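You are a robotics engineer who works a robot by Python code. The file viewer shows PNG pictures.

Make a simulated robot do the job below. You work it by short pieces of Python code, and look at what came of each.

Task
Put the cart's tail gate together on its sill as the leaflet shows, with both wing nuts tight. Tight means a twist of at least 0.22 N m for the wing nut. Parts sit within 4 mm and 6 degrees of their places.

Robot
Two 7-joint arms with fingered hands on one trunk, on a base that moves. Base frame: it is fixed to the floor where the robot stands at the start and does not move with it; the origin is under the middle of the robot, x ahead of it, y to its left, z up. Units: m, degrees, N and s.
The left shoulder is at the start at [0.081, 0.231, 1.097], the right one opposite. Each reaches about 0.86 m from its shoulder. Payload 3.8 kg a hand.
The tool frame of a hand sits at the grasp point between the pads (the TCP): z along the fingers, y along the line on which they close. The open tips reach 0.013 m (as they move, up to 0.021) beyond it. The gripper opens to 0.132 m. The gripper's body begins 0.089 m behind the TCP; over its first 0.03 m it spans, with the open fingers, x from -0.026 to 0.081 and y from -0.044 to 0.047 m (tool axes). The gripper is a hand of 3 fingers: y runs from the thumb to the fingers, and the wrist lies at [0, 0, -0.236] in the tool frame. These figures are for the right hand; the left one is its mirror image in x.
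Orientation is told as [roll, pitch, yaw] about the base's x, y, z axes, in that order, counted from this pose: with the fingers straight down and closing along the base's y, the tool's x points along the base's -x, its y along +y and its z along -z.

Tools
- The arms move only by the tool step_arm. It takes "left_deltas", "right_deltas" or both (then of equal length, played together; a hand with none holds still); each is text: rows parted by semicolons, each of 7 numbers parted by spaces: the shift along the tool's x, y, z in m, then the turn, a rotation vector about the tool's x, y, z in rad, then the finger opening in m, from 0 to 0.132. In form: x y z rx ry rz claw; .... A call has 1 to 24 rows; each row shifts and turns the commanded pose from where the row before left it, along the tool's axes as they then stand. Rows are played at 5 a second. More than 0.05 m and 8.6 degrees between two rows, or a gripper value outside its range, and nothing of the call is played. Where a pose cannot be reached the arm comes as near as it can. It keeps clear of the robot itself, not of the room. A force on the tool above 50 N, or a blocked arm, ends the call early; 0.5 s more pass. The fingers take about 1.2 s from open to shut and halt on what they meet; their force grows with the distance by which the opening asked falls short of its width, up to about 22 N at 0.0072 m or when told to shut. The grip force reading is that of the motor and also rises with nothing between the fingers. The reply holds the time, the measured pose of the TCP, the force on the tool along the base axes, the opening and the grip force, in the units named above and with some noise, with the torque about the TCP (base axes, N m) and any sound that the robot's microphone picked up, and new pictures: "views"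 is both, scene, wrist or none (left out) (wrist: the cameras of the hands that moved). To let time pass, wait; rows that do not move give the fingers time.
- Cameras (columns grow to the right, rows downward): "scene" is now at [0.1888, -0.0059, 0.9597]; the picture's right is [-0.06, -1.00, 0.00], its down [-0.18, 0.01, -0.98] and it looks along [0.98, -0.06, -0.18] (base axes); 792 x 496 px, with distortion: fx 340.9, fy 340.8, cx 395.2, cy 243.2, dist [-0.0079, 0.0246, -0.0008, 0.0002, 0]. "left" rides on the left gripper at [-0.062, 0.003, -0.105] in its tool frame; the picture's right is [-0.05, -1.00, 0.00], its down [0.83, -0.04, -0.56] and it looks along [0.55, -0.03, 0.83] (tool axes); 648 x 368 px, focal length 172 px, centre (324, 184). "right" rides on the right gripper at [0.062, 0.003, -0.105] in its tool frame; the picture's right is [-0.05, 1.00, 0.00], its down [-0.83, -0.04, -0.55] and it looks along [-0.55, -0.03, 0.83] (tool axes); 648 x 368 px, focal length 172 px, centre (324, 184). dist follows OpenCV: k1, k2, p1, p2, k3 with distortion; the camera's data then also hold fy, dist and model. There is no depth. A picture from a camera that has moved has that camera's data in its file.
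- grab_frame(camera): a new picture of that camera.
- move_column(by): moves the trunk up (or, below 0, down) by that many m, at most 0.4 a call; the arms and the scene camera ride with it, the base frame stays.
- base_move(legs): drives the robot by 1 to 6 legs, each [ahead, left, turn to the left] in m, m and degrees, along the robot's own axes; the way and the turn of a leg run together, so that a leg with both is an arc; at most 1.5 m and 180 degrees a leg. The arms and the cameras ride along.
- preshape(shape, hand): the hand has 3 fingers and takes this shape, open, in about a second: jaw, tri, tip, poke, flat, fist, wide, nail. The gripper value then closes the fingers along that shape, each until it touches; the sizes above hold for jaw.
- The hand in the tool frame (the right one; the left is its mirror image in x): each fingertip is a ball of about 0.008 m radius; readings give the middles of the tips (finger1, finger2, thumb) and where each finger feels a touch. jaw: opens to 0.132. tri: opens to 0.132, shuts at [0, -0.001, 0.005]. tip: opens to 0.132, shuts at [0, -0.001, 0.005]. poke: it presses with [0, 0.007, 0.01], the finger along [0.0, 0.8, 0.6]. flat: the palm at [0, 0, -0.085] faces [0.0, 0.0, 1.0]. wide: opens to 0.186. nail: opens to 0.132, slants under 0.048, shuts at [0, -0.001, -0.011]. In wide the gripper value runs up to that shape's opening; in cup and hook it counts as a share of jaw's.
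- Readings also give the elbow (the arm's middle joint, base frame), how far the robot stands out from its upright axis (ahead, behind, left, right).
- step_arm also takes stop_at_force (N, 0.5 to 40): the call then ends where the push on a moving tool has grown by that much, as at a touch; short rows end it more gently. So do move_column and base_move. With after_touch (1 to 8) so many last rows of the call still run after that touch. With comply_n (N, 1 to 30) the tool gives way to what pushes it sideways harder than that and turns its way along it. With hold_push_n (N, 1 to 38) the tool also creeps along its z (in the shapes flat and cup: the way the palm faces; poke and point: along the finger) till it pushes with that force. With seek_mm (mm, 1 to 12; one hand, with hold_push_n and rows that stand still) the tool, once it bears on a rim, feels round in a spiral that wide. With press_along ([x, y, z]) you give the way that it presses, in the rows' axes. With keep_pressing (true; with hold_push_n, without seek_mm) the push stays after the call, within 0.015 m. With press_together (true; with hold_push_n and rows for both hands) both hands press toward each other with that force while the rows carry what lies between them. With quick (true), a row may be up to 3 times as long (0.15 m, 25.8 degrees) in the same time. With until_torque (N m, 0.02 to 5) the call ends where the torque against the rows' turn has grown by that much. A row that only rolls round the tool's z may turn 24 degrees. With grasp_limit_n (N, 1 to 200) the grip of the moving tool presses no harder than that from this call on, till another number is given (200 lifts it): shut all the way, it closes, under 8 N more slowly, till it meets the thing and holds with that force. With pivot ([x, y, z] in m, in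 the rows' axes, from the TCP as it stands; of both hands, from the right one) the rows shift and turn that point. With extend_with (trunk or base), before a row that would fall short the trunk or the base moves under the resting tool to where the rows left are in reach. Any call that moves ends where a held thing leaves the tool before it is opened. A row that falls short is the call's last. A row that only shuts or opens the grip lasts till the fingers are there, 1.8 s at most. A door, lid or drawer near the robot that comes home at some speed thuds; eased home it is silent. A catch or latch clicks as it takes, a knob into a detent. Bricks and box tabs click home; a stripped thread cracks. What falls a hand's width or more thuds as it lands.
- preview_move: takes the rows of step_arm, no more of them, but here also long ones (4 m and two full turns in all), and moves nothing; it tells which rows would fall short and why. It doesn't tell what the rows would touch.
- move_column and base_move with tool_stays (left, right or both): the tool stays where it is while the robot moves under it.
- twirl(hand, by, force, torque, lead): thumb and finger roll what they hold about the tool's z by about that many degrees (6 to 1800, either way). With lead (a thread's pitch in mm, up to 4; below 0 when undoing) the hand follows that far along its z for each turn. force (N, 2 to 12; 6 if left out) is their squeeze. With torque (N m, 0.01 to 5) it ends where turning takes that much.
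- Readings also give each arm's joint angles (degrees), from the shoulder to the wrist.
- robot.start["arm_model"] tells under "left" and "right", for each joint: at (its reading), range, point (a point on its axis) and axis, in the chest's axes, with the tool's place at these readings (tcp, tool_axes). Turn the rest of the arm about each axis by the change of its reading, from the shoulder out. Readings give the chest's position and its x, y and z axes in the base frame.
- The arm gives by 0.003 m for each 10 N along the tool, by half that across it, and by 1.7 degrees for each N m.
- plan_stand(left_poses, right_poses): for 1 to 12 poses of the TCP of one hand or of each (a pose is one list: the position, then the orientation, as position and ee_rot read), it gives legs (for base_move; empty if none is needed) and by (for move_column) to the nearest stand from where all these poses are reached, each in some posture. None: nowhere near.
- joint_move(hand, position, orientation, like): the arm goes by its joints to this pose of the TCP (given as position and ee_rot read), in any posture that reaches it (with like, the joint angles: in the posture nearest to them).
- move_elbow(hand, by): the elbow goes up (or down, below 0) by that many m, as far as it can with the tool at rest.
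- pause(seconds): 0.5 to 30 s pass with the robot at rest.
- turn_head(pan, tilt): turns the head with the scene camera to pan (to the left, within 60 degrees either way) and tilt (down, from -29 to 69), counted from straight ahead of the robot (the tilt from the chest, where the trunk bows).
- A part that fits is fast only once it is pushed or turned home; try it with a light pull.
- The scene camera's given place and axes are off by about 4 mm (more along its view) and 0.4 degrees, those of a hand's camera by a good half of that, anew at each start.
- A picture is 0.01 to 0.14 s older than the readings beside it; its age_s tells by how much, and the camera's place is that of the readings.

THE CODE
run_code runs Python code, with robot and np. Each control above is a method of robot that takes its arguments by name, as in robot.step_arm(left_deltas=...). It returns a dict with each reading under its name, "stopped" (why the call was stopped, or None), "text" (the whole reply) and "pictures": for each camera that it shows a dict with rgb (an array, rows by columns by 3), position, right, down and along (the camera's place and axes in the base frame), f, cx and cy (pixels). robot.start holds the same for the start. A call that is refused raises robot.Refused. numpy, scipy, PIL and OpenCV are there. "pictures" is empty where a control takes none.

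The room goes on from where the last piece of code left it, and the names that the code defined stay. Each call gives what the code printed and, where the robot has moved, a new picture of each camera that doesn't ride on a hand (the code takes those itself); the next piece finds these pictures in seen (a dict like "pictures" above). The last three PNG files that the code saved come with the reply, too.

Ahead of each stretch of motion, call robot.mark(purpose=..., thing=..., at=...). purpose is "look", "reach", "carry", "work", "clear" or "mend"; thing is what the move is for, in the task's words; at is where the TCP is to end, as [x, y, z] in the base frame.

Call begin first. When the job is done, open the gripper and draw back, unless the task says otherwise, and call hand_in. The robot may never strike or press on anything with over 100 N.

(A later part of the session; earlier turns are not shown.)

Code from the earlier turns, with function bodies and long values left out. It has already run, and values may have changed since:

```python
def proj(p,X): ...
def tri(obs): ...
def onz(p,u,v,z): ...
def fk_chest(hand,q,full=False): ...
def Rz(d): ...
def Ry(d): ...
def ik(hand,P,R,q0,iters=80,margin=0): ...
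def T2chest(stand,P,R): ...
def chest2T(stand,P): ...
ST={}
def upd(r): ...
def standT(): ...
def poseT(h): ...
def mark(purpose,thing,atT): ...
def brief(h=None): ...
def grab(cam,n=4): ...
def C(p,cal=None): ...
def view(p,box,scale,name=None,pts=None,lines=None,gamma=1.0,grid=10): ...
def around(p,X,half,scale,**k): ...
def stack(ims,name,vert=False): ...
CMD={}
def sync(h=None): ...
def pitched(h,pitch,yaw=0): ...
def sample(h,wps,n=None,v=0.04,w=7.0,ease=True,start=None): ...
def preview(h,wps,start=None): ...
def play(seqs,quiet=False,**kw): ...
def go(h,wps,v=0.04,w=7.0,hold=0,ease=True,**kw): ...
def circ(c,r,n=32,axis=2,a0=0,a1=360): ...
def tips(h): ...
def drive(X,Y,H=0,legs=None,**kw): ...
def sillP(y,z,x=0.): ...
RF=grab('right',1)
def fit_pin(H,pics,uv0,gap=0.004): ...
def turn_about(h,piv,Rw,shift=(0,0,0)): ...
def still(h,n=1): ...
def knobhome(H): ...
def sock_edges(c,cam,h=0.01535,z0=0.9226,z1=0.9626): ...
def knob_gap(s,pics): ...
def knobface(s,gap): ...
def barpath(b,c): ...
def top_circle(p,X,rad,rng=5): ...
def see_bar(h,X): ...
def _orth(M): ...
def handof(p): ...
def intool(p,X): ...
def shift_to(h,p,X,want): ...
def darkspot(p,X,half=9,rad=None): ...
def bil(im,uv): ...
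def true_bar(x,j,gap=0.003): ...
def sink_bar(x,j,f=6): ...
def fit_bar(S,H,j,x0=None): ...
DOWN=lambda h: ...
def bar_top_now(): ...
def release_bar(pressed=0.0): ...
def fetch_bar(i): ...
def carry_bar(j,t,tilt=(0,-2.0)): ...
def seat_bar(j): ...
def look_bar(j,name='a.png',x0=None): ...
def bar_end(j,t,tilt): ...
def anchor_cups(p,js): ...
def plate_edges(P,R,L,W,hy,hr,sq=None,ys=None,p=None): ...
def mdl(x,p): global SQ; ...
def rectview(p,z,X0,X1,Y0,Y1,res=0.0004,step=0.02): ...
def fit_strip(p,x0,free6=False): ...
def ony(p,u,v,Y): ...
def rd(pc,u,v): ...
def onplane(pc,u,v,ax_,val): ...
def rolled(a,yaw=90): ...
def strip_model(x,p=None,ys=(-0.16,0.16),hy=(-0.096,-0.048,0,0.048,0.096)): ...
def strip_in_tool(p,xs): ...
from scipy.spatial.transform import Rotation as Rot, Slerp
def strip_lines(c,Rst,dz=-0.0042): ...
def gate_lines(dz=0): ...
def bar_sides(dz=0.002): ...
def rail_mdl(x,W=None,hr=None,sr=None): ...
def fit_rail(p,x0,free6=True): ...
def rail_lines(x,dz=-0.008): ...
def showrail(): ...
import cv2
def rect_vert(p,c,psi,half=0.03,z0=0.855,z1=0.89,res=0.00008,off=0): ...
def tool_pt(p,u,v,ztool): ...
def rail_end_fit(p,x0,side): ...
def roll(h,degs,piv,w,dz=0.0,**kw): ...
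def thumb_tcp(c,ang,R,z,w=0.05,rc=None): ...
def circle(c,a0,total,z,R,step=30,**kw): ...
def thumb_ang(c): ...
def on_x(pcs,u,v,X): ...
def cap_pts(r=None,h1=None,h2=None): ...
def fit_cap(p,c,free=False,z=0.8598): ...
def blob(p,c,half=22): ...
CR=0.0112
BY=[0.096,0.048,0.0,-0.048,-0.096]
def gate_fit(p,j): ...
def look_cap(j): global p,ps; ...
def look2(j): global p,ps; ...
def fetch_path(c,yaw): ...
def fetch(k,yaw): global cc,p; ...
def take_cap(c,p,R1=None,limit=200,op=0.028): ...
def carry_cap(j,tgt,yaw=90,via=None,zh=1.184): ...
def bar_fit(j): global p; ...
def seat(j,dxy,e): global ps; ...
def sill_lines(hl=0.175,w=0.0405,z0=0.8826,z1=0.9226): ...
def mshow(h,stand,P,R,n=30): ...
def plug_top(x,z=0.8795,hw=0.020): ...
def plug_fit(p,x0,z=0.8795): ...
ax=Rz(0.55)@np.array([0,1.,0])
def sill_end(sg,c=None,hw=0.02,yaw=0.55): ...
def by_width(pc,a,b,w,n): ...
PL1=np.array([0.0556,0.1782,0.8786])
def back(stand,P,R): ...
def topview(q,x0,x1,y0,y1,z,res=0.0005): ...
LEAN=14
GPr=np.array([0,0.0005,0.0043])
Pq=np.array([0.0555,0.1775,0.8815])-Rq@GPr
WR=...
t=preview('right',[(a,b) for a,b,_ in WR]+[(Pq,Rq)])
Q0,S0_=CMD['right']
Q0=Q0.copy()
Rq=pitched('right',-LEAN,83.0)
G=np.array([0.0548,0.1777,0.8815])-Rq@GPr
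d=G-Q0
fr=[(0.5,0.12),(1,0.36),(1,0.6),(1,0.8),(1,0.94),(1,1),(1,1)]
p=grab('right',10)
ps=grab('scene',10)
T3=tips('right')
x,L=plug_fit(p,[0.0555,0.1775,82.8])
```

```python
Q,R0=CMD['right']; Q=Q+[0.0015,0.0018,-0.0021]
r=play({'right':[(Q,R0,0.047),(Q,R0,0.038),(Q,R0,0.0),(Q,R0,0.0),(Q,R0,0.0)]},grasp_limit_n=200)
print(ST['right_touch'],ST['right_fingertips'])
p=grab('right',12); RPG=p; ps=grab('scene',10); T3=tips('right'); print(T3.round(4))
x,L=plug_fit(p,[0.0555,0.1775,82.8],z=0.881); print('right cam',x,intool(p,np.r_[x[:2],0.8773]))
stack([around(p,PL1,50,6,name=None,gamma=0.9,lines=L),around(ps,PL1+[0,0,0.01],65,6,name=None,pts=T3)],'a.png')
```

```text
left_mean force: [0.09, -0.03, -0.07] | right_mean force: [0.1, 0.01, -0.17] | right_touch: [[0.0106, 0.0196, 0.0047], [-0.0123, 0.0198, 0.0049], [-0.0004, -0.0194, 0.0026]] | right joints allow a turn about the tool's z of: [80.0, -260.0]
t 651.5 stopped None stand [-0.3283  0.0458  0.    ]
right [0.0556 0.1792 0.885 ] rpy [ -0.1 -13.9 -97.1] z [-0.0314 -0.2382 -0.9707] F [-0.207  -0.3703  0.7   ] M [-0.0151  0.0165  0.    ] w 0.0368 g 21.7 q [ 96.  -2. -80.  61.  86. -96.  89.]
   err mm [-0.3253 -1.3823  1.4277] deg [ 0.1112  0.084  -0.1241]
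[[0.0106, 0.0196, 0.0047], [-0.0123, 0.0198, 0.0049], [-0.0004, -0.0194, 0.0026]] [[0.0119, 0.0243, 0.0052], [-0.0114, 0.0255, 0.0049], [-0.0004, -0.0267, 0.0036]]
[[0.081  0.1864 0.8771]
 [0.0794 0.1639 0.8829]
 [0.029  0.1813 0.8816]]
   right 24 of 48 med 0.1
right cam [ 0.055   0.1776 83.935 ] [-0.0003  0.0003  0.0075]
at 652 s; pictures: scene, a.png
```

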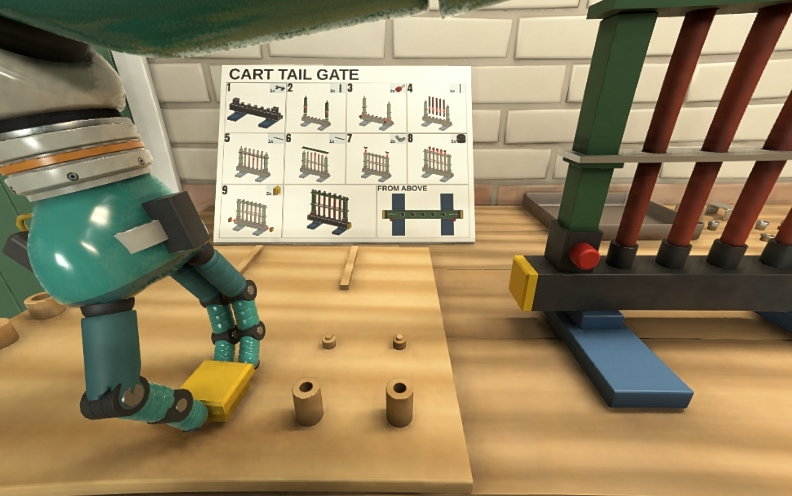

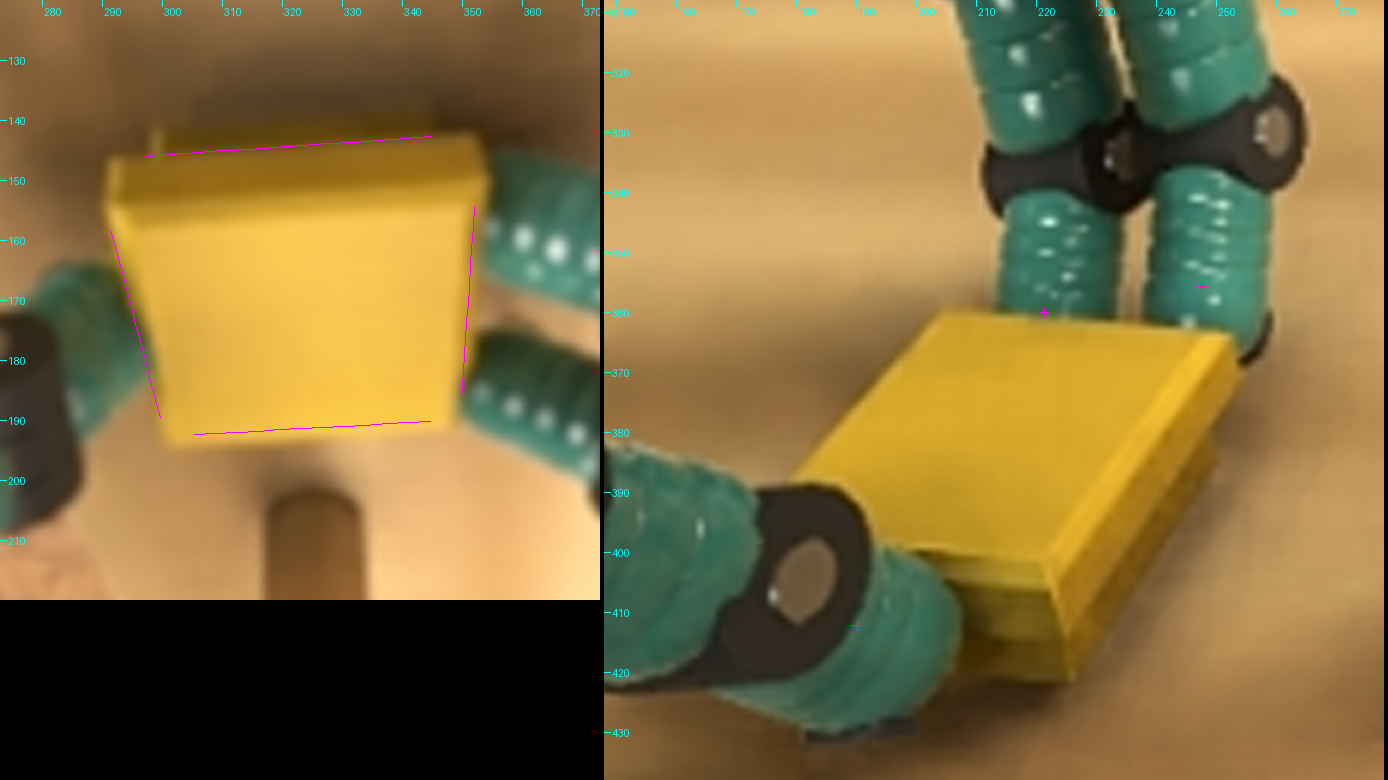

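```python
Ph,Rh=poseT('right'); RrelR=Rh.T@pitched('right',0,83.3); PTR=np.array([0.0005,0.0003,0.006])
print(np.degrees(Rot.from_matrix(RrelR).as_rotvec()))
RiR=pitched('right',90,90.55)@RrelR.T
PiR=sillP(-0.18-0.0045,0.9035)-RiR@PTR; print(PiR)
sync('right'); Q0,S0_=CMD['right']; Q0=Q0.copy()
s3=Slerp([0,1],Rot.from_matrix(np.array([S0_,RiR]))); M=lambda t:s3(t).as_matrix()
S3=[-0.32,-0.28,0]
WA=[(Q0+[0,0,0.04],S0_,0.0),(np.array([0.04,0.12,0.975]),M(0.15),0.0),(np.array([0.015,-0.06,1.0]),M(0.5),0.0)]
st=standT(); dv=np.array([S3[0]-st[0],S3[1]-st[1],0])
WB=[(np.array([0.04,-0.475,0.985]),M(0.8),0.0),(np.array([0.13,-0.505,0.95]),M(0.97),0.0),(PiR-ax*0.04+[0,0,0.014],RiR,0.0),(PiR-ax*0.028+[0,0,0.002],RiR,0.0)]
allw=WA+[(a-dv,b,c) for a,b,c in WB]+[(PiR-dv,RiR,0.0)]
preview('right',[(a,b) for a,b,_ in allw])
q=np.array(ST['right_joint angles'])
for P,R,_ in sample('right',allw)[::2]:
    q,e=ik('right',*T2chest(st,P,R),q); pts=fk_chest('right',q,True)[2]
    print((P+dv).round(3),R[:,2].round(2),q.round(),round(e,4),(chest2T(st,pts[3])+dv).round(2),(chest2T(st,pts[6])+dv).round(2))
```

```text
[-0.148  13.8996 -0.4102]
[ 0.1631 -0.4525  0.9045]
every row is in reach
right fingertips at the last pose, as now bent (base frame): [[0.641, -0.238, 0.914], [0.641, -0.244, 0.891], [0.591, -0.23, 0.904]]
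[ 0.064 -0.147  0.903] [-0.03 -0.24 -0.97] [ 98.  -2. -78.  59.  87. -97.  87.] 0.0 [-0.01 -0.38  1.17] [ 0.07 -0.1   1.08]
[ 0.053 -0.184  0.966] [-0.02 -0.07 -1.  ] [ 97.  15. -72.  84.  90. -96.  95.] 0.0 [ 0.02 -0.46  1.19] [ 0.06 -0.17  1.15]
[ 0.037 -0.265  0.988] [-0.01  0.17 -0.98] [ 88.  37. -64. 111.  90. -87.  96.] 0.0002 [ 0.02 -0.6   1.18] [ 0.04 -0.3   1.17]
[ 0.025 -0.352  0.999] [-0.    0.41 -0.91] [ 72.  61. -53. 127.  95. -75.  84.] 0.0001 [-0.06 -0.73  1.17] [ 0.03 -0.43  1.16]
[ 0.025 -0.416  0.998] [ 0.    0.63 -0.78] [ 53.  78. -42. 127. 109. -61.  58.] 0.0001 [-0.15 -0.81  1.16] [ 0.02 -0.53  1.14]
[ 0.035 -0.463  0.989] [ 0.   0.8 -0.6] [ 35.  83. -33. 118. 129. -55.  27.] 0.0 [-0.21 -0.83  1.15] [ 0.03 -0.61  1.1 ]
[ 0.084 -0.497  0.969] [-0.01  0.92 -0.4 ] [ 31.  72. -30.  98. 140. -66.   7.] 0.0 [-0.19 -0.81  1.09] [ 0.09 -0.66  1.04]
[ 0.161 -0.496  0.925] [-0.01  0.97 -0.25] [ 41.  54. -34.  67. 141. -79.  -5.] 0.0001 [-0.13 -0.75  1.04] [ 0.16 -0.67  0.97]
[ 0.163 -0.453  0.904] [-0.01  0.97 -0.24] [ 41.  50. -36.  69. 139. -74.  -5.] 0.0 [-0.12 -0.73  1.02] [ 0.17 -0.63  0.95]
at 652 s; pictures: scene
```

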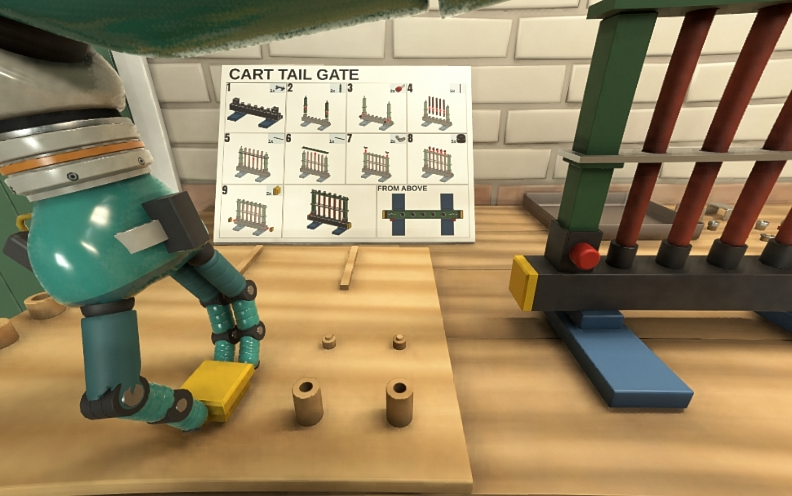

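```python
cab=[onz(C(RF),u/1.5,v/1.5,0.0).round(2) for u,v in ((780,490),(787,355))]; print(cab)
assert cab[0][1]<-1.1
mark('carry','plug',PiR)
r=go('right',WA)
print(ST['right_touch'])
if not r['stopped'] and len(ST['right_touch'])==3:
    r=drive(*S3); brief()
```

```text
[array([-1.03, -1.83,  0.  ]), array([-0.33, -1.82,  0.  ])]
right_touch: [[0.0111, 0.0198, 0.0049], [-0.0122, 0.0201, 0.005], [-0.0004, -0.02, 0.0029]] | right joints allow a turn about the tool's z of: [100.0, -240.0]
t 653.8 stopped None stand [-0.3283  0.0458  0.    ]
right [ 0.0149 -0.0597  0.9998] rpy [ -2.   30.9 -94.1] z [ 0.0019  0.5144 -0.8575] F [-0.2469  0.138  -0.5   ] M [ 0.0096  0.0027 -0.02  ] w 0.0368 g 21.9 q [ 62.  70. -45. 130. 100. -69.  73.]
   err mm [-0.083   0.3063 -0.2   ] deg [-0.1864 -0.1442  0.2393]
[[0.0111, 0.0198, 0.0049], [-0.0122, 0.0201, 0.005], [-0.0004, -0.02, 0.0029]]
stand [-0.3195 -0.2825  0.1   ] stopped None
t 657.6 stopped None stand [-0.3195 -0.2825  0.1   ]
left [-0.0055  0.1648  1.0249] rpy [  32.3  -33.  -142.4] z [-0.0387 -0.7042 -0.7089] F [0.1798 0.4666 0.    ] M [ 0.0205 -0.0358  0.01  ] w 0.0403 g 0.0 q [ 71. 111. -86.  90. -26.  84. 119.]
right [ 0.0235 -0.3899  0.9993] rpy [ -2.   30.6 -94.2] z [ 0.0025  0.5099 -0.8602] F [-0.4393  0.0835 -0.2   ] M [ 0.0274 -0.0234 -0.05  ] w 0.0368 g 21.8 q [ 62.  70. -45. 129. 100. -70.  74.]
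at 658 s; pictures: scene
```

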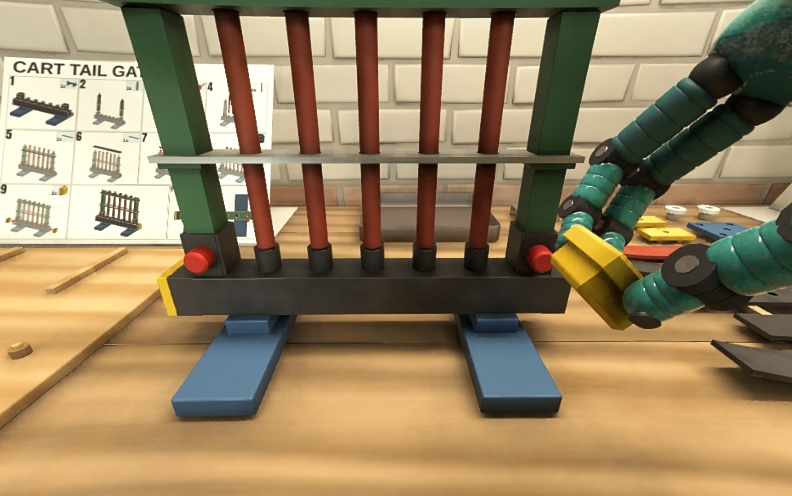

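```python
ps=grab('scene',10); pcs=C(ps)
view(ps,(520,250,600,330),8,'b.png',gamma=0.7,lines=sill_end(-1))
sync('right'); t=preview('right',[(a,b) for a,b,_ in WB]+[(PiR,RiR)])
u,v=proj(pcs,sillP(-0.18,0.8835,-0.02)[None])[0]; print(u,v,proj(pcs,sillP(0.18,0.8835,-0.02)[None]))
if 'every row' in t and abs(u-564)<8 and abs(v-314)<8:
    r=go('right',WB,v=0.03,hold=2)
    print(ST['right_touch'])
    p=grab('right',12); ps=grab('scene',12)
    i1=view(p,(270,90,380,205),6,None,gamma=0.7,lines=sill_end(-1)); i2=around(ps,sillP(-0.22,0.90),(85,57),6,name=None,gamma=0.7,lines=sill_end(-1)); stack([i1,i2],'a.png')
```

```text
every row is in reach
right fingertips at the last pose, as now bent (base frame): [[0.561, -0.554, 0.915], [0.56, -0.559, 0.892], [0.51, -0.545, 0.904]]
564.1925454601767 313.5510409176966 [[177.4492 315.4492]]
left_mean force: [0.07, 0.34, -0.37] | right_mean force: [0.37, 0.11, -0.01] | right_touch: [[0.0112, 0.0197, 0.0053], [-0.0117, 0.02, 0.0045], [0.0007, -0.0204, 0.0027]] | right joints allow a turn about the tool's z of: [190.0, -170.0]
t 660.0 stopped None stand [-0.3195 -0.2826  0.1   ]
right [ 0.163  -0.4819  0.9049] rpy [ -1.9  76.4 -91. ] z [-0.0162  0.9719 -0.235 ] F [ 0.6736  0.1906 -0.5   ] M [0.   0.   0.03] w 0.0367 g 21.8 q [ 39.  51. -31.  67. 137. -78.  -5.]
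   err mm [-0.4357 -1.395  -1.5581] deg [0.3062 0.0267 0.1974]
[[0.0112, 0.0197, 0.0053], [-0.0117, 0.02, 0.0045], [0.0007, -0.0204, 0.0027]]
at 660 s; pictures: scene, b.png, a.png
```

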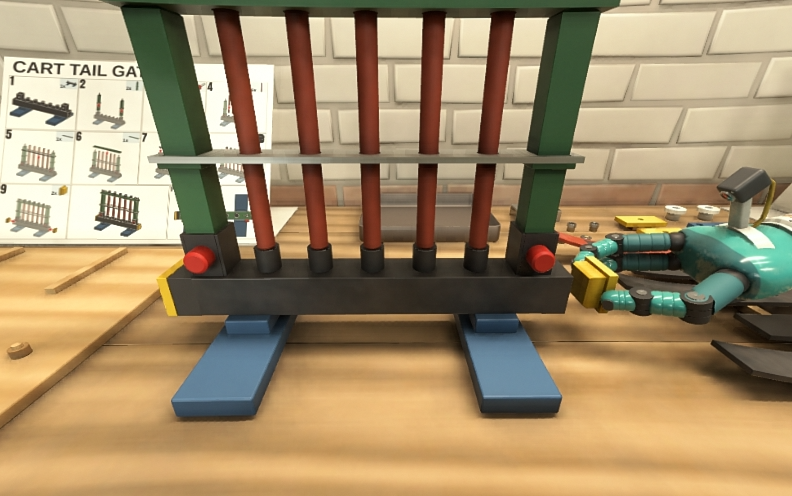

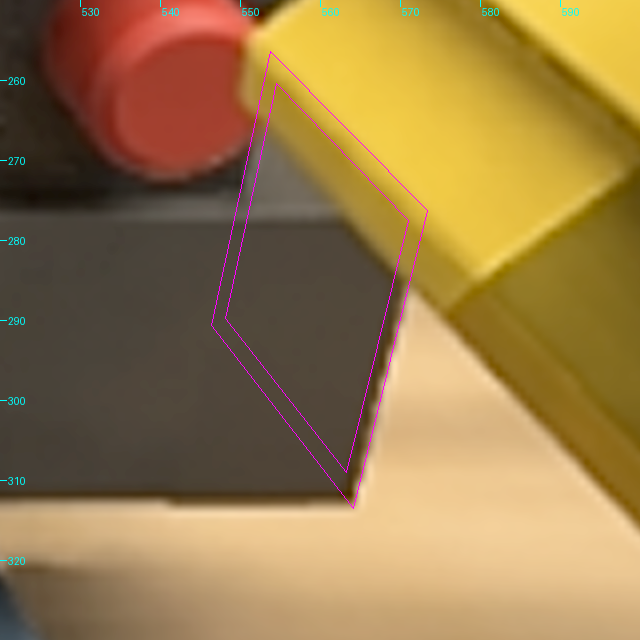

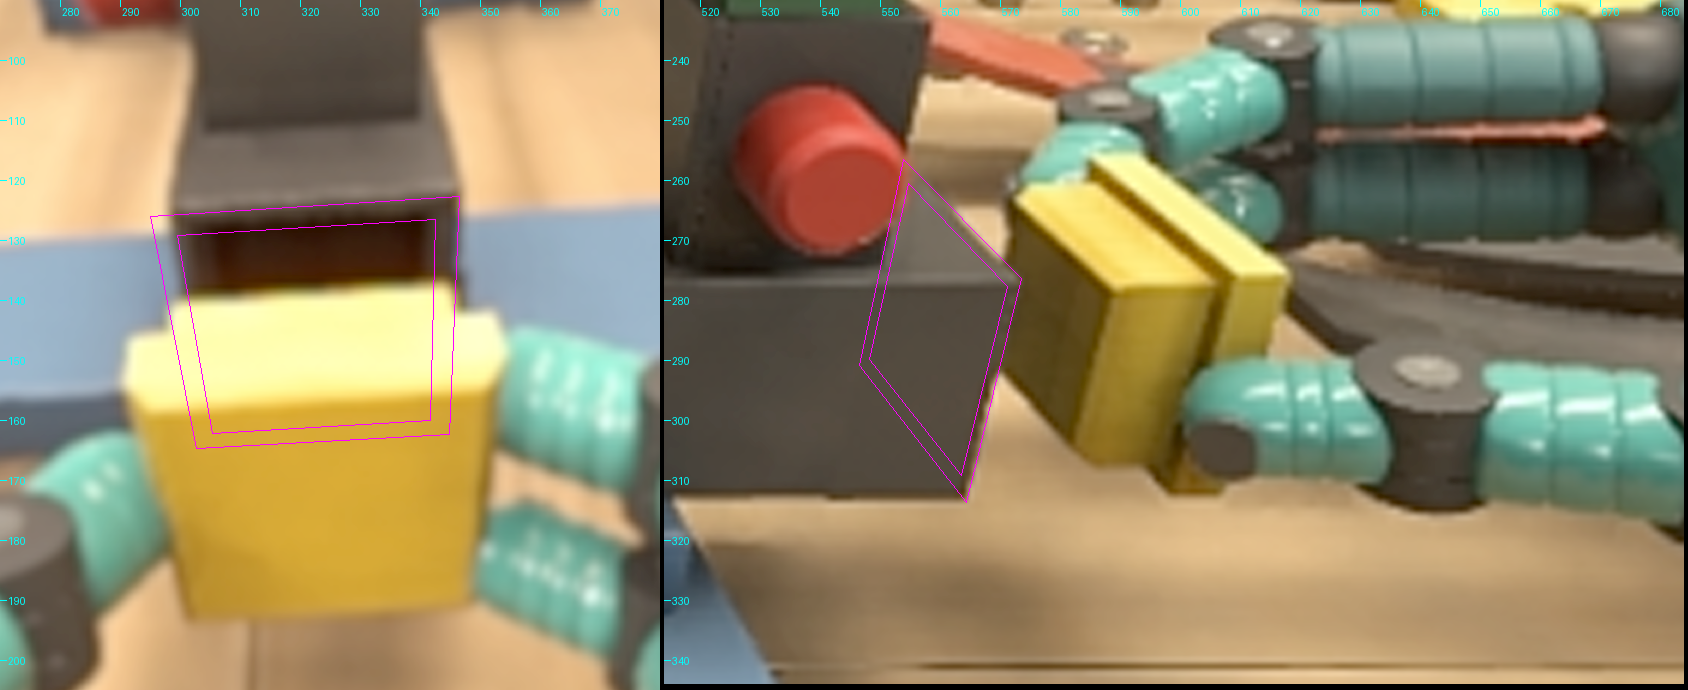

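```python
stack([view(ps,(548,246,624,320),11,None,gamma=0.8),view(p,(286,108,360,163),11,None,gamma=1.0)],'a.png')
```

```text
at 660 s; pictures: a.png
```

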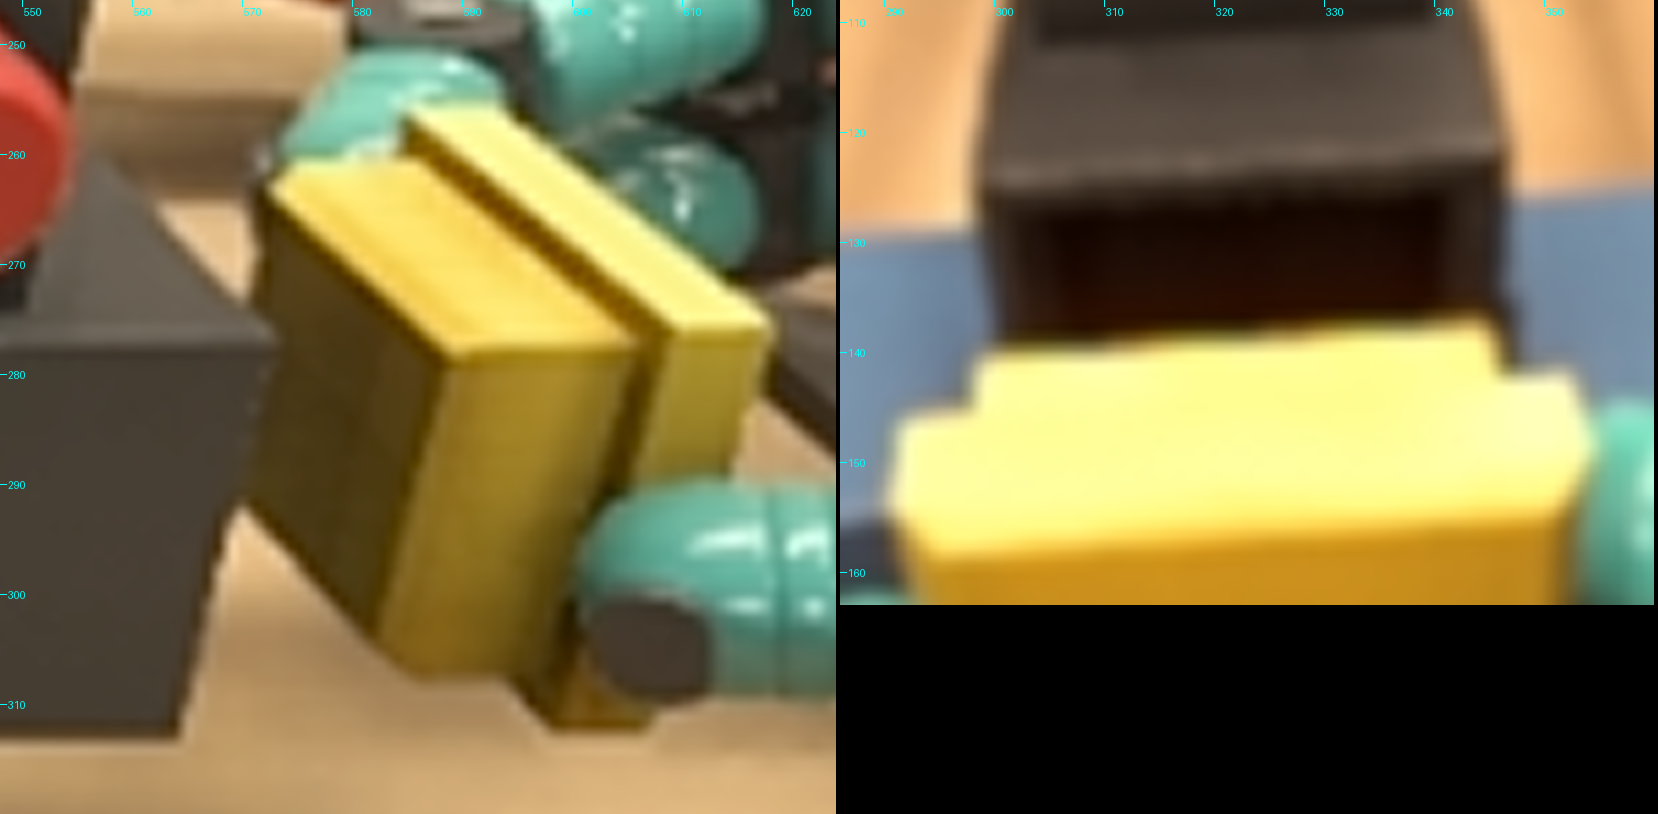

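```python
pc=C(p); pcs=C(ps)
for nm,a,b,z in (('sill',(298,124.4),(346.7,121.5),0.9235),('flange',(291,146),(352.7,141.7),0.9245),('spigot',(298.3,140.1),(345,136.9),0.921)):
    A,B=onz(pc,*a,z),onz(pc,*b,z); print(nm,((A+B)/2).round(4),np.linalg.norm(A-B).round(4),np.degrees(np.arctan2(*(B-A)[1::-1])).round(2),np.degrees(np.arctan2(b[1]-a[1],b[0]-a[0])).round(1))
Xc=0.1633
print('scene sill',[onplane(pcs,u,v,0,Xc+dx).round(4) for u,v,dx in ((573.3,276.8,-.02),(564.3,313.2,-.02),(554.3,257.3,.02))])
print('scene flange',[onplane(pcs,u,v,0,Xc+dx).round(4) for u,v,dx in ((618.3,276,-.02),(609,276.2,-.02),(598,312.3,-.02),(584.3,255.8,.02),(593,255.6,.02))])
print('scene spigot',[onplane(pcs,u,v,0,Xc+dx).round(4) for u,v,dx in ((606,277.7,-.0165),(585.7,307.6,-.0165),(575.3,260.6,.0165),(589,278.8,-.0145),(582.3,304.5,-.0145),(572.3,263,.0145))])
```

```text
sill [ 0.1645 -0.44    0.9235] 0.0382 0.19 -3.4
flange [ 0.1642 -0.4695  0.9245] 0.041 1.6 -4.0
spigot [ 0.1638 -0.4578  0.921 ] 0.0339 1.42 -3.9
scene sill [array([ 0.1433, -0.4421,  0.9232]), array([ 0.1433, -0.4421,  0.8841]), array([ 0.1833, -0.4424,  0.9227])]
scene flange [array([ 0.1433, -0.4816,  0.9241]), array([ 0.1433, -0.4735,  0.9238]), array([ 0.1433, -0.4732,  0.8852]), array([ 0.1833, -0.4719,  0.9244]), array([ 0.1833, -0.4804,  0.9246])]
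scene spigot [array([ 0.1468, -0.4737,  0.9203]), array([ 0.1468, -0.4629,  0.888 ]), array([ 0.1798, -0.462 ,  0.9208]), array([ 0.1488, -0.4601,  0.918 ]), array([ 0.1488, -0.4603,  0.8901]), array([ 0.1778, -0.4585,  0.9191])]
at 660 s; pictures: none, as the robot has not moved
```

```python
sync('right'); P0,R0=CMD['right']; P0=P0.copy(); c0=P0+R0@PTR
d=np.array([0.0005,0,-0.001]); RR=lambda a:Ry(0.4*a)@Rz(-0.5*a)@R0
rows=[(c0+d*a+ax*0.0135*b-RR(a)@PTR,RR(a),0.0) for a,b in ((0.5,0.2),(1,0.55),(1,0.85),(1,1),(1,1))]
r=play({'right':rows})
p=grab('right',12); ps=grab('scene',12)
stack([view(ps,(544,246,620,320),11,None,gamma=0.8),view(p,(286,108,360,163),11,None,gamma=1.0)],'a.png')
```

```text
right_touch: [[0.0113, 0.02, 0.0044], [-0.0121, 0.0197, 0.0036], [0.0002, -0.0209, 0.0034]] | right joints allow a turn about the tool's z of: [190.0, -180.0]
t 661.2 stopped None stand [-0.3194 -0.2826  0.1   ]
right [ 0.1635 -0.468   0.9043] rpy [ -3.8  76.1 -93.5] z [-0.007   0.9708 -0.2397] F [-0.7698 -0.2178 -0.4   ] M [-0.022   0.0042  0.01  ] w 0.0368 g 22.2 q [ 39.  50. -31.  69. 136. -76.  -3.]
   err mm [0.1913 0.4669 0.3982] deg [-0.2805  0.0642 -0.1535]
at 661 s; pictures: scene, a.png
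```

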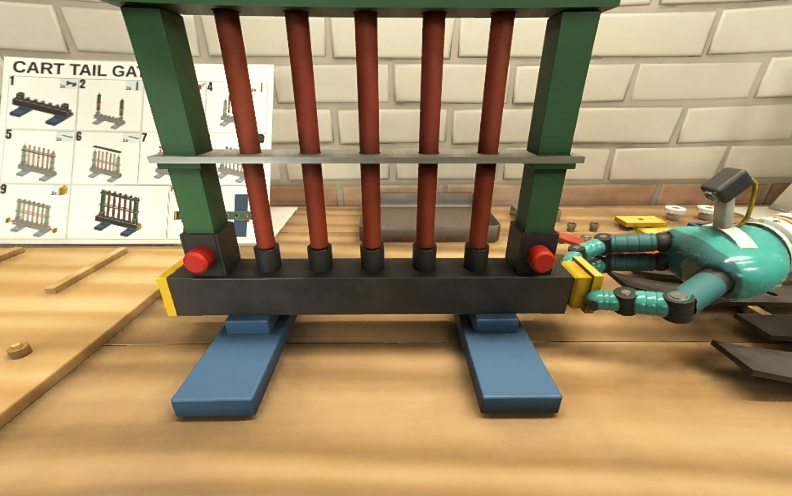

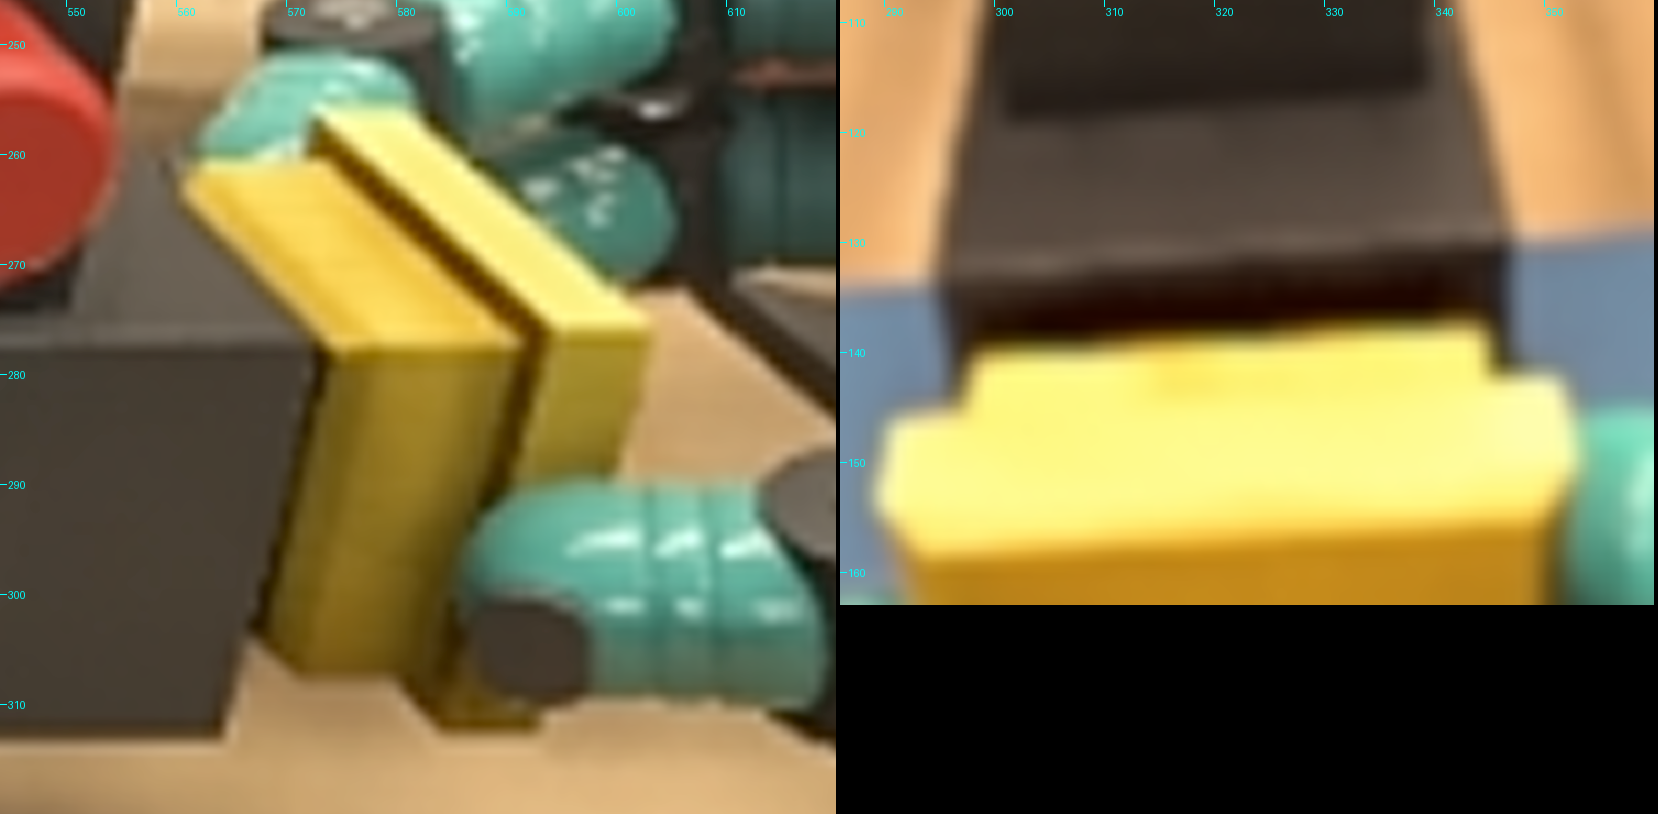

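```python
sync('right'); P0,R0=CMD['right']; P0=P0.copy()
mark('work','plug',P0+ax*0.018)
pa=[float(v) for v in (R0.T@ax).round(4)]; print(pa)
r=play({'right':[(P0,R0,0.0)]*3},hold_push_n=18,seek_mm=2.5,press_along=pa)
p=grab('right',12); ps=grab('scene',12); print(ST['right_touch'])
stack([view(ps,(534,246,610,320),9,None,gamma=0.8),view(p,(286,108,360,163),9,None,gamma=1.0)],'a.png')
```

```text
[0.2396, -0.0063, 0.9708]
left_mean force: [-0.03, 0.2, -0.01] | right_mean force: [-1.66, -5.21, -0.37] | right_touch: [[0.0106, 0.0192, 0.0036], [-0.0116, 0.0187, 0.0038], [-0.0005, -0.0218, 0.0032]] | right joints allow a turn about the tool's z of: [190.0, -180.0] | the right tool went since the first touch: [0.0007, 0.0011, -0.0004] | heard: snap | stopped in row 3 (right hand): it sank and bears again, or is held from two sides; the commanded pose is now the measured one
t 664.3 stopped stopped in row 3 (right hand): it sank and bears again, or is held from two sides; the commanded pose is now the measured one stand [-0.3195 -0.2824  0.1   ]
right [ 0.1646 -0.4495  0.9045] rpy [ -3.1  75.7 -91.8] z [-0.0237  0.9688 -0.2466] F [-0.563  -5.3557  0.2   ] M [-0.0123  0.0069  0.03  ] w 0.0371 g 21.9 q [ 40.  49. -32.  70. 134. -75.  -2.]
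   err mm [0. 0. 0.] deg [0. 0. 0.]
[[0.0106, 0.0192, 0.0036], [-0.0116, 0.0187, 0.0038], [-0.0005, -0.0218, 0.0032]]
at 664 s; pictures: scene, a.png
```

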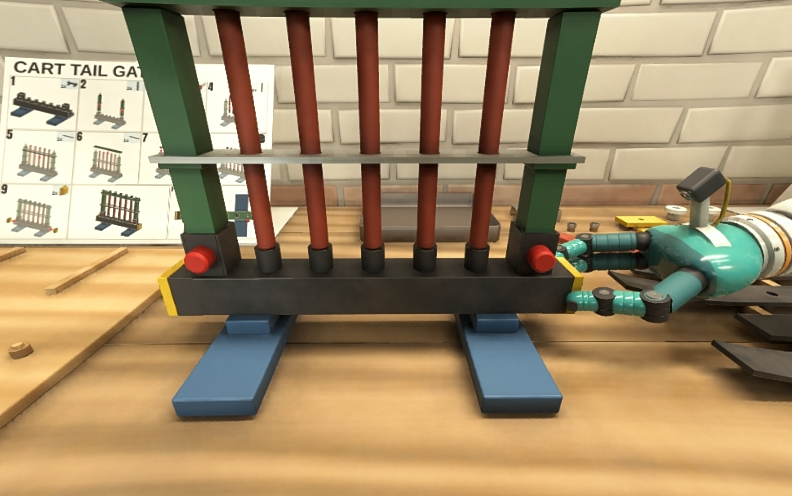

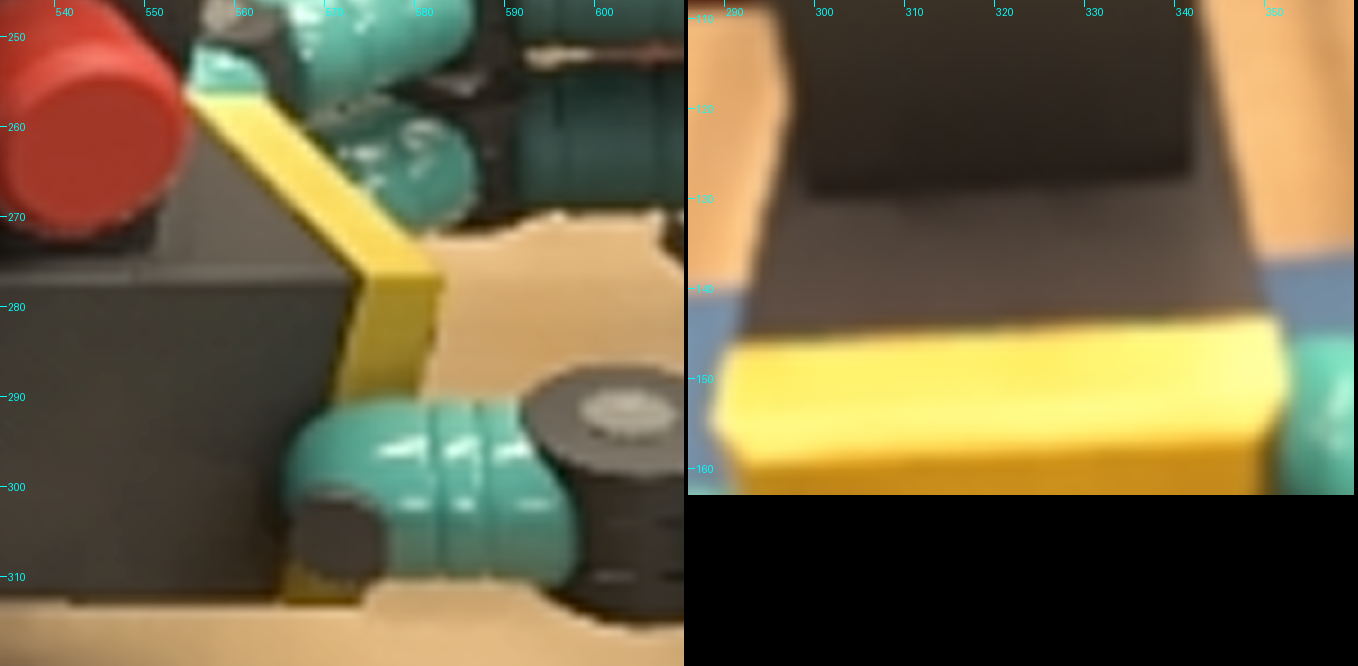

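```python
sync('right'); P0,R0=CMD['right']; P0=P0.copy()
mark('work','plug',P0-ax*0.004)
r=play({'right':[(P0-ax*0.003,R0,0.0),(P0-ax*0.006,R0,0.0),(P0-ax*0.006,R0,0.0),(P0-ax*0.006,R0,0.0)]})
ps=grab('scene',8); view(ps,(534,246,610,320),7,'a.png',gamma=0.8);
```

```text
left_mean force: [-0.29, -0.23, 0.12] | right_mean force: [0.36, 2.78, -0.49] | right_touch: [[0.0127, 0.0197, 0.0037], [-0.0119, 0.0199, 0.0041], [0.0, -0.0214, 0.0038]] | right joints allow a turn about the tool's z of: [190.0, -180.0]
t 665.1 stopped None stand [-0.3195 -0.2825  0.1   ]
right [ 0.1637 -0.4507  0.905 ] rpy [ -3.   75.8 -91.8] z [-0.0219  0.9693 -0.245 ] F [-0.1288  3.3931 -1.6   ] M [ 0.0289  0.0082 -0.03  ] w 0.0368 g 22.2 q [ 40.  49. -32.  70. 135. -75.  -2.]
   err mm [-0.9672  4.807   0.5   ] deg [ 0.0992 -0.0277 -0.0969]
at 665 s; pictures: scene, a.png
```

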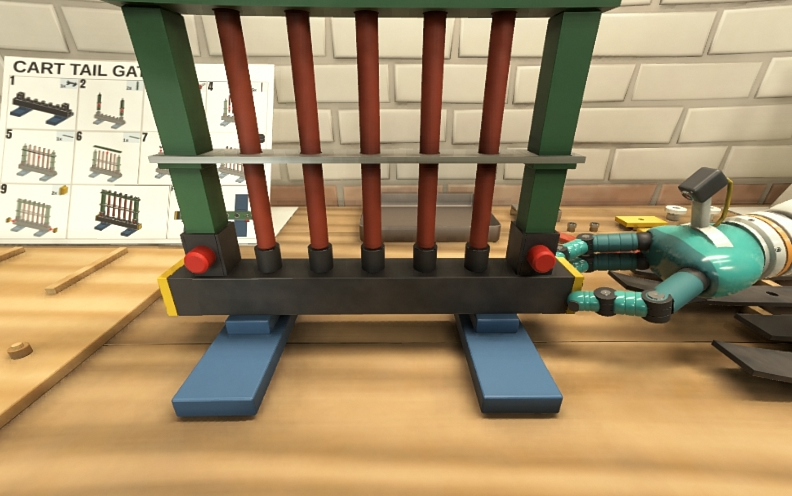

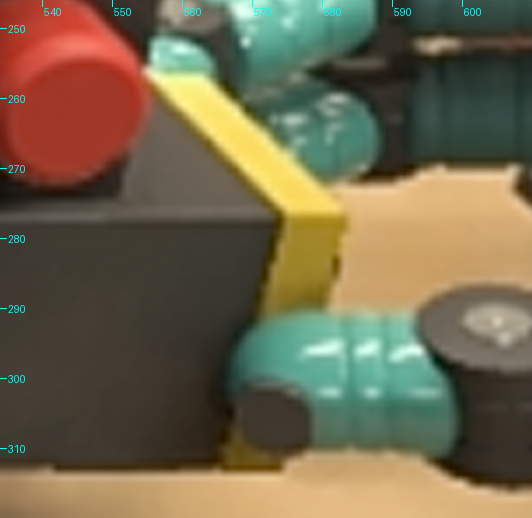

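```python
P1,R1=CMD['right']; P1=P1.copy()
WC=[(P1-ax*0.03+[0,0,0.012],R1,0.058),(np.array([0.13,-0.52,0.96]),M(0.95),0.058),(np.array([0.02,-0.55,1.01]),M(0.8),0.058)]
t=preview('right',[(a,b) for a,b,_ in WC])
mark('clear','plug',WC[-1][0])
play({'right':[(P1,R1,0.058)]},quiet=True)
if 'every row' in t: r=go('right',WC,v=0.03)
mark('look','tail gate',poseT('right')[0])
upd(robot.turn_head(pan=0,tilt=10))
ps=grab('scene',16); SFIN=ps
view(ps,(130,90,640,470),3,'a.png',gamma=0.8,grid=50);
```

```text
every row is in reach
right fingertips at the last pose, as now bent (base frame): [[0.397, -0.604, 1.018], [0.394, -0.616, 0.998], [0.347, -0.596, 1.009]]
left_mean force: [-0.38, -0.03, -0.06] | right_mean force: [0.43, 1.37, -0.47] | right joints allow a turn about the tool's z of: [190.0, -180.0]
right joints allow a turn about the tool's z of: [180.0, -210.0]
t 669.1 stopped None stand [-0.3194 -0.2826  0.1   ]
right [ 0.0198 -0.5479  1.0105] rpy [ -2.5  57.9 -93.2] z [ 0.0037  0.8474 -0.5309] F [-0.3177 -0.7135 -0.1   ] M [-0.0481 -0.0136 -0.01  ] w 0.0575 g 0.1 q [ 12.  90. -12. 111. 145. -65.   9.]
   err mm [-0.1681  2.099   0.5   ] deg [-0.19   -0.0449 -0.2914]
at 670 s; pictures: scene, a.png
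```

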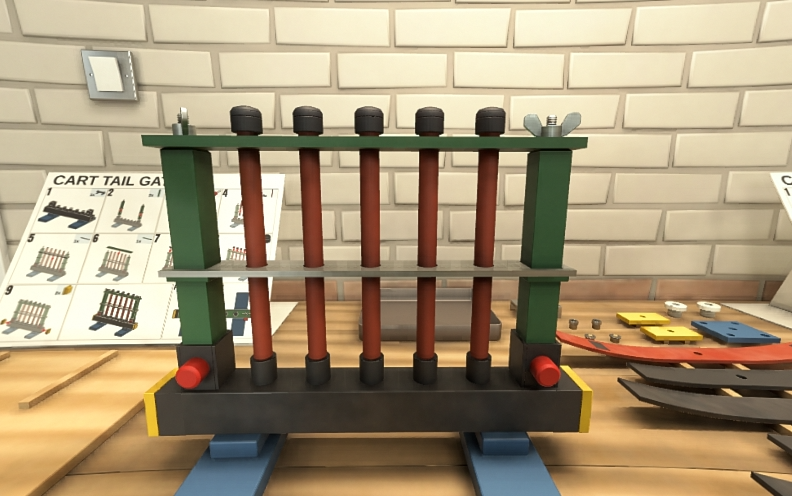

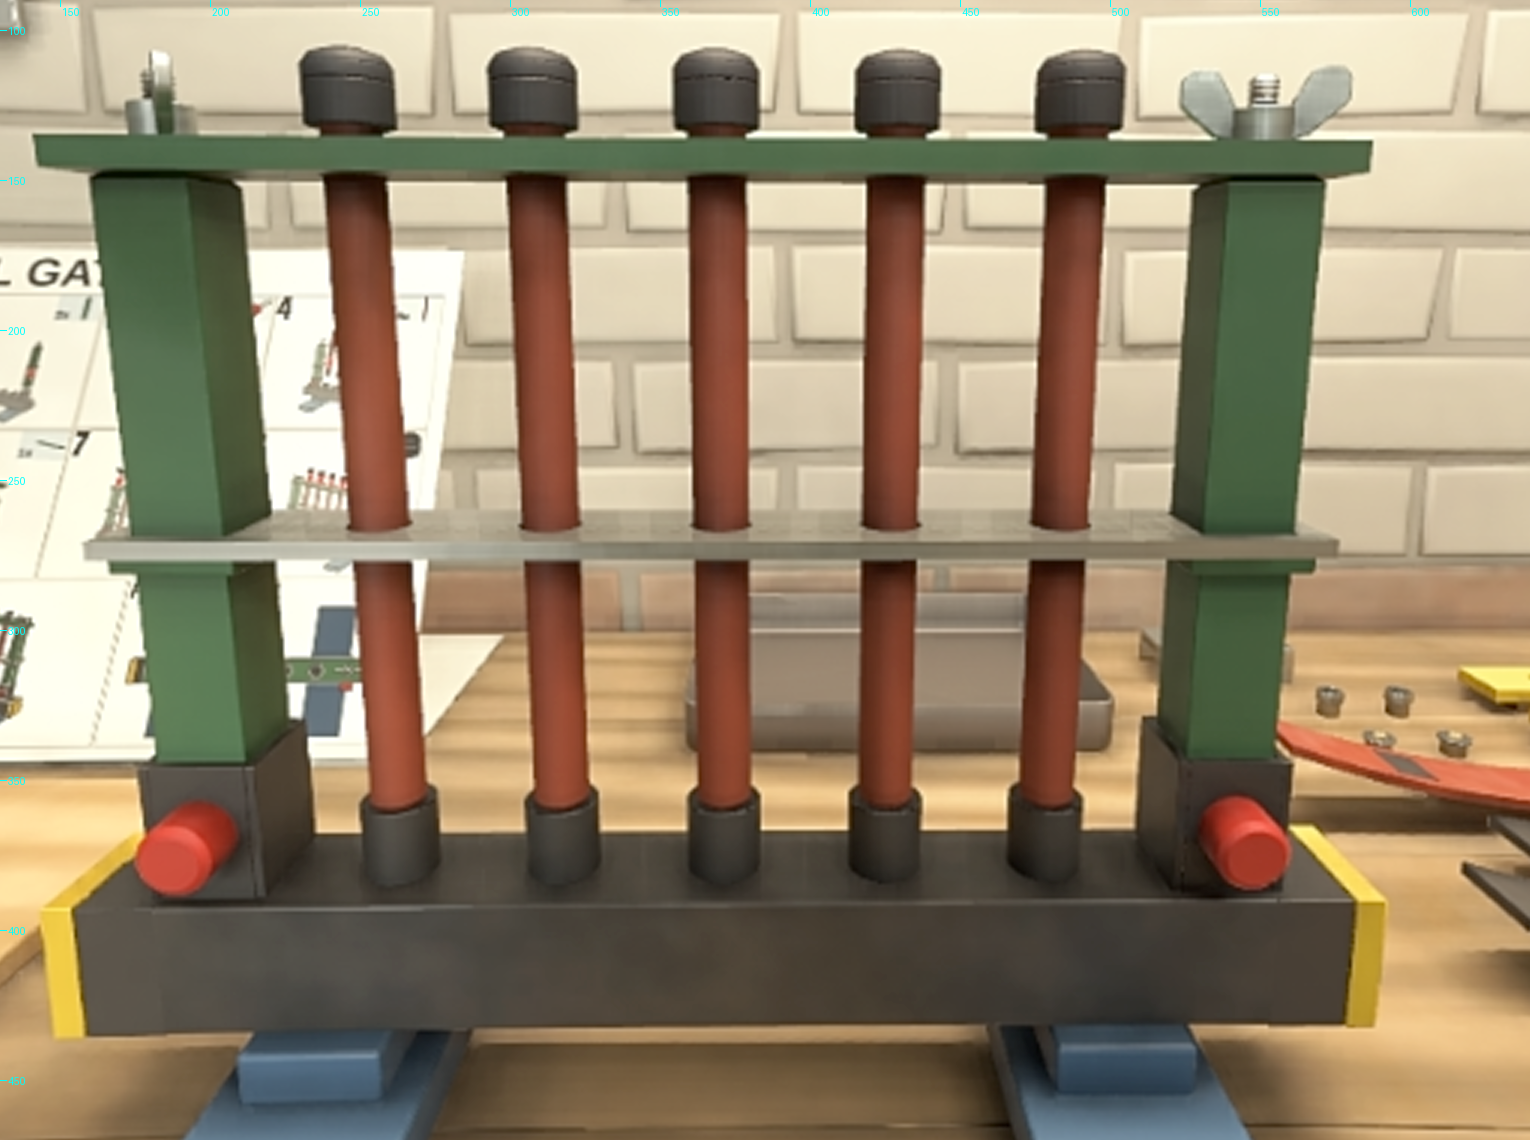

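```python
L=[np.array([sillP(y+s*0.008,0.94),sillP(y+s*0.008,1.135)]) for y in BY for s in (-1,1)]
L+=[np.array([sillP(y+s*0.015,0.96,-0.015),sillP(y+s*0.015,1.1226,-0.015)]) for y in (0.1455,-0.1455) for s in (-1,1)]
L+=[circ(sillP(y,1.134),CR) for y in BY]+sill_end(1)[:1]+sill_end(-1)[:1]
view(SFIN,(130,90,640,470),3,'a.png',gamma=0.8,grid=50,lines=L)
pr=grab('right',10); pl=grab('left',10)
stack([cv2.resize(pr['rgb'],None,fx=1.3,fy=1.3),cv2.resize(pl['rgb'],None,fx=1.3,fy=1.3)],'b.png')
pts=np.array([[0.2843,-0.581,0.8703],[0.2522,-0.5802,0.8706],[0.34,-0.5066,0.8901],[0.228,-0.533,0.882],[0.196,-0.533,0.882],[0.2675,-0.7027,0.8652],[0.1719,-0.6287,0.864]])
view(SFIN,(540,290,792,496),4,'c.png',pts=pts,grid=50); brief()
```

```text
t 670.3 stopped None stand [-0.3194 -0.2826  0.1   ]
left [-0.0054  0.1655  1.023 ] rpy [  32.3  -33.  -142.5] z [-0.0399 -0.7042 -0.7089] F [ 0.1779 -0.2614 -0.4   ] M [-0.0123  0.0069  0.02  ] w 0.0403 g 0.0 q [ 71. 111. -86.  90. -26.  84. 119.]
right [ 0.0199 -0.548   1.0105] rpy [ -2.5  57.9 -93.3] z [ 0.0052  0.8474 -0.5309] F [-0.0563 -0.5356 -0.9   ] M [-0.0439  0.0084  0.01  ] w 0.0575 g 0.0 q [ 12.  90. -12. 111. 145. -65.   9.]
at 670 s; pictures: a.png, b.png, c.png
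```

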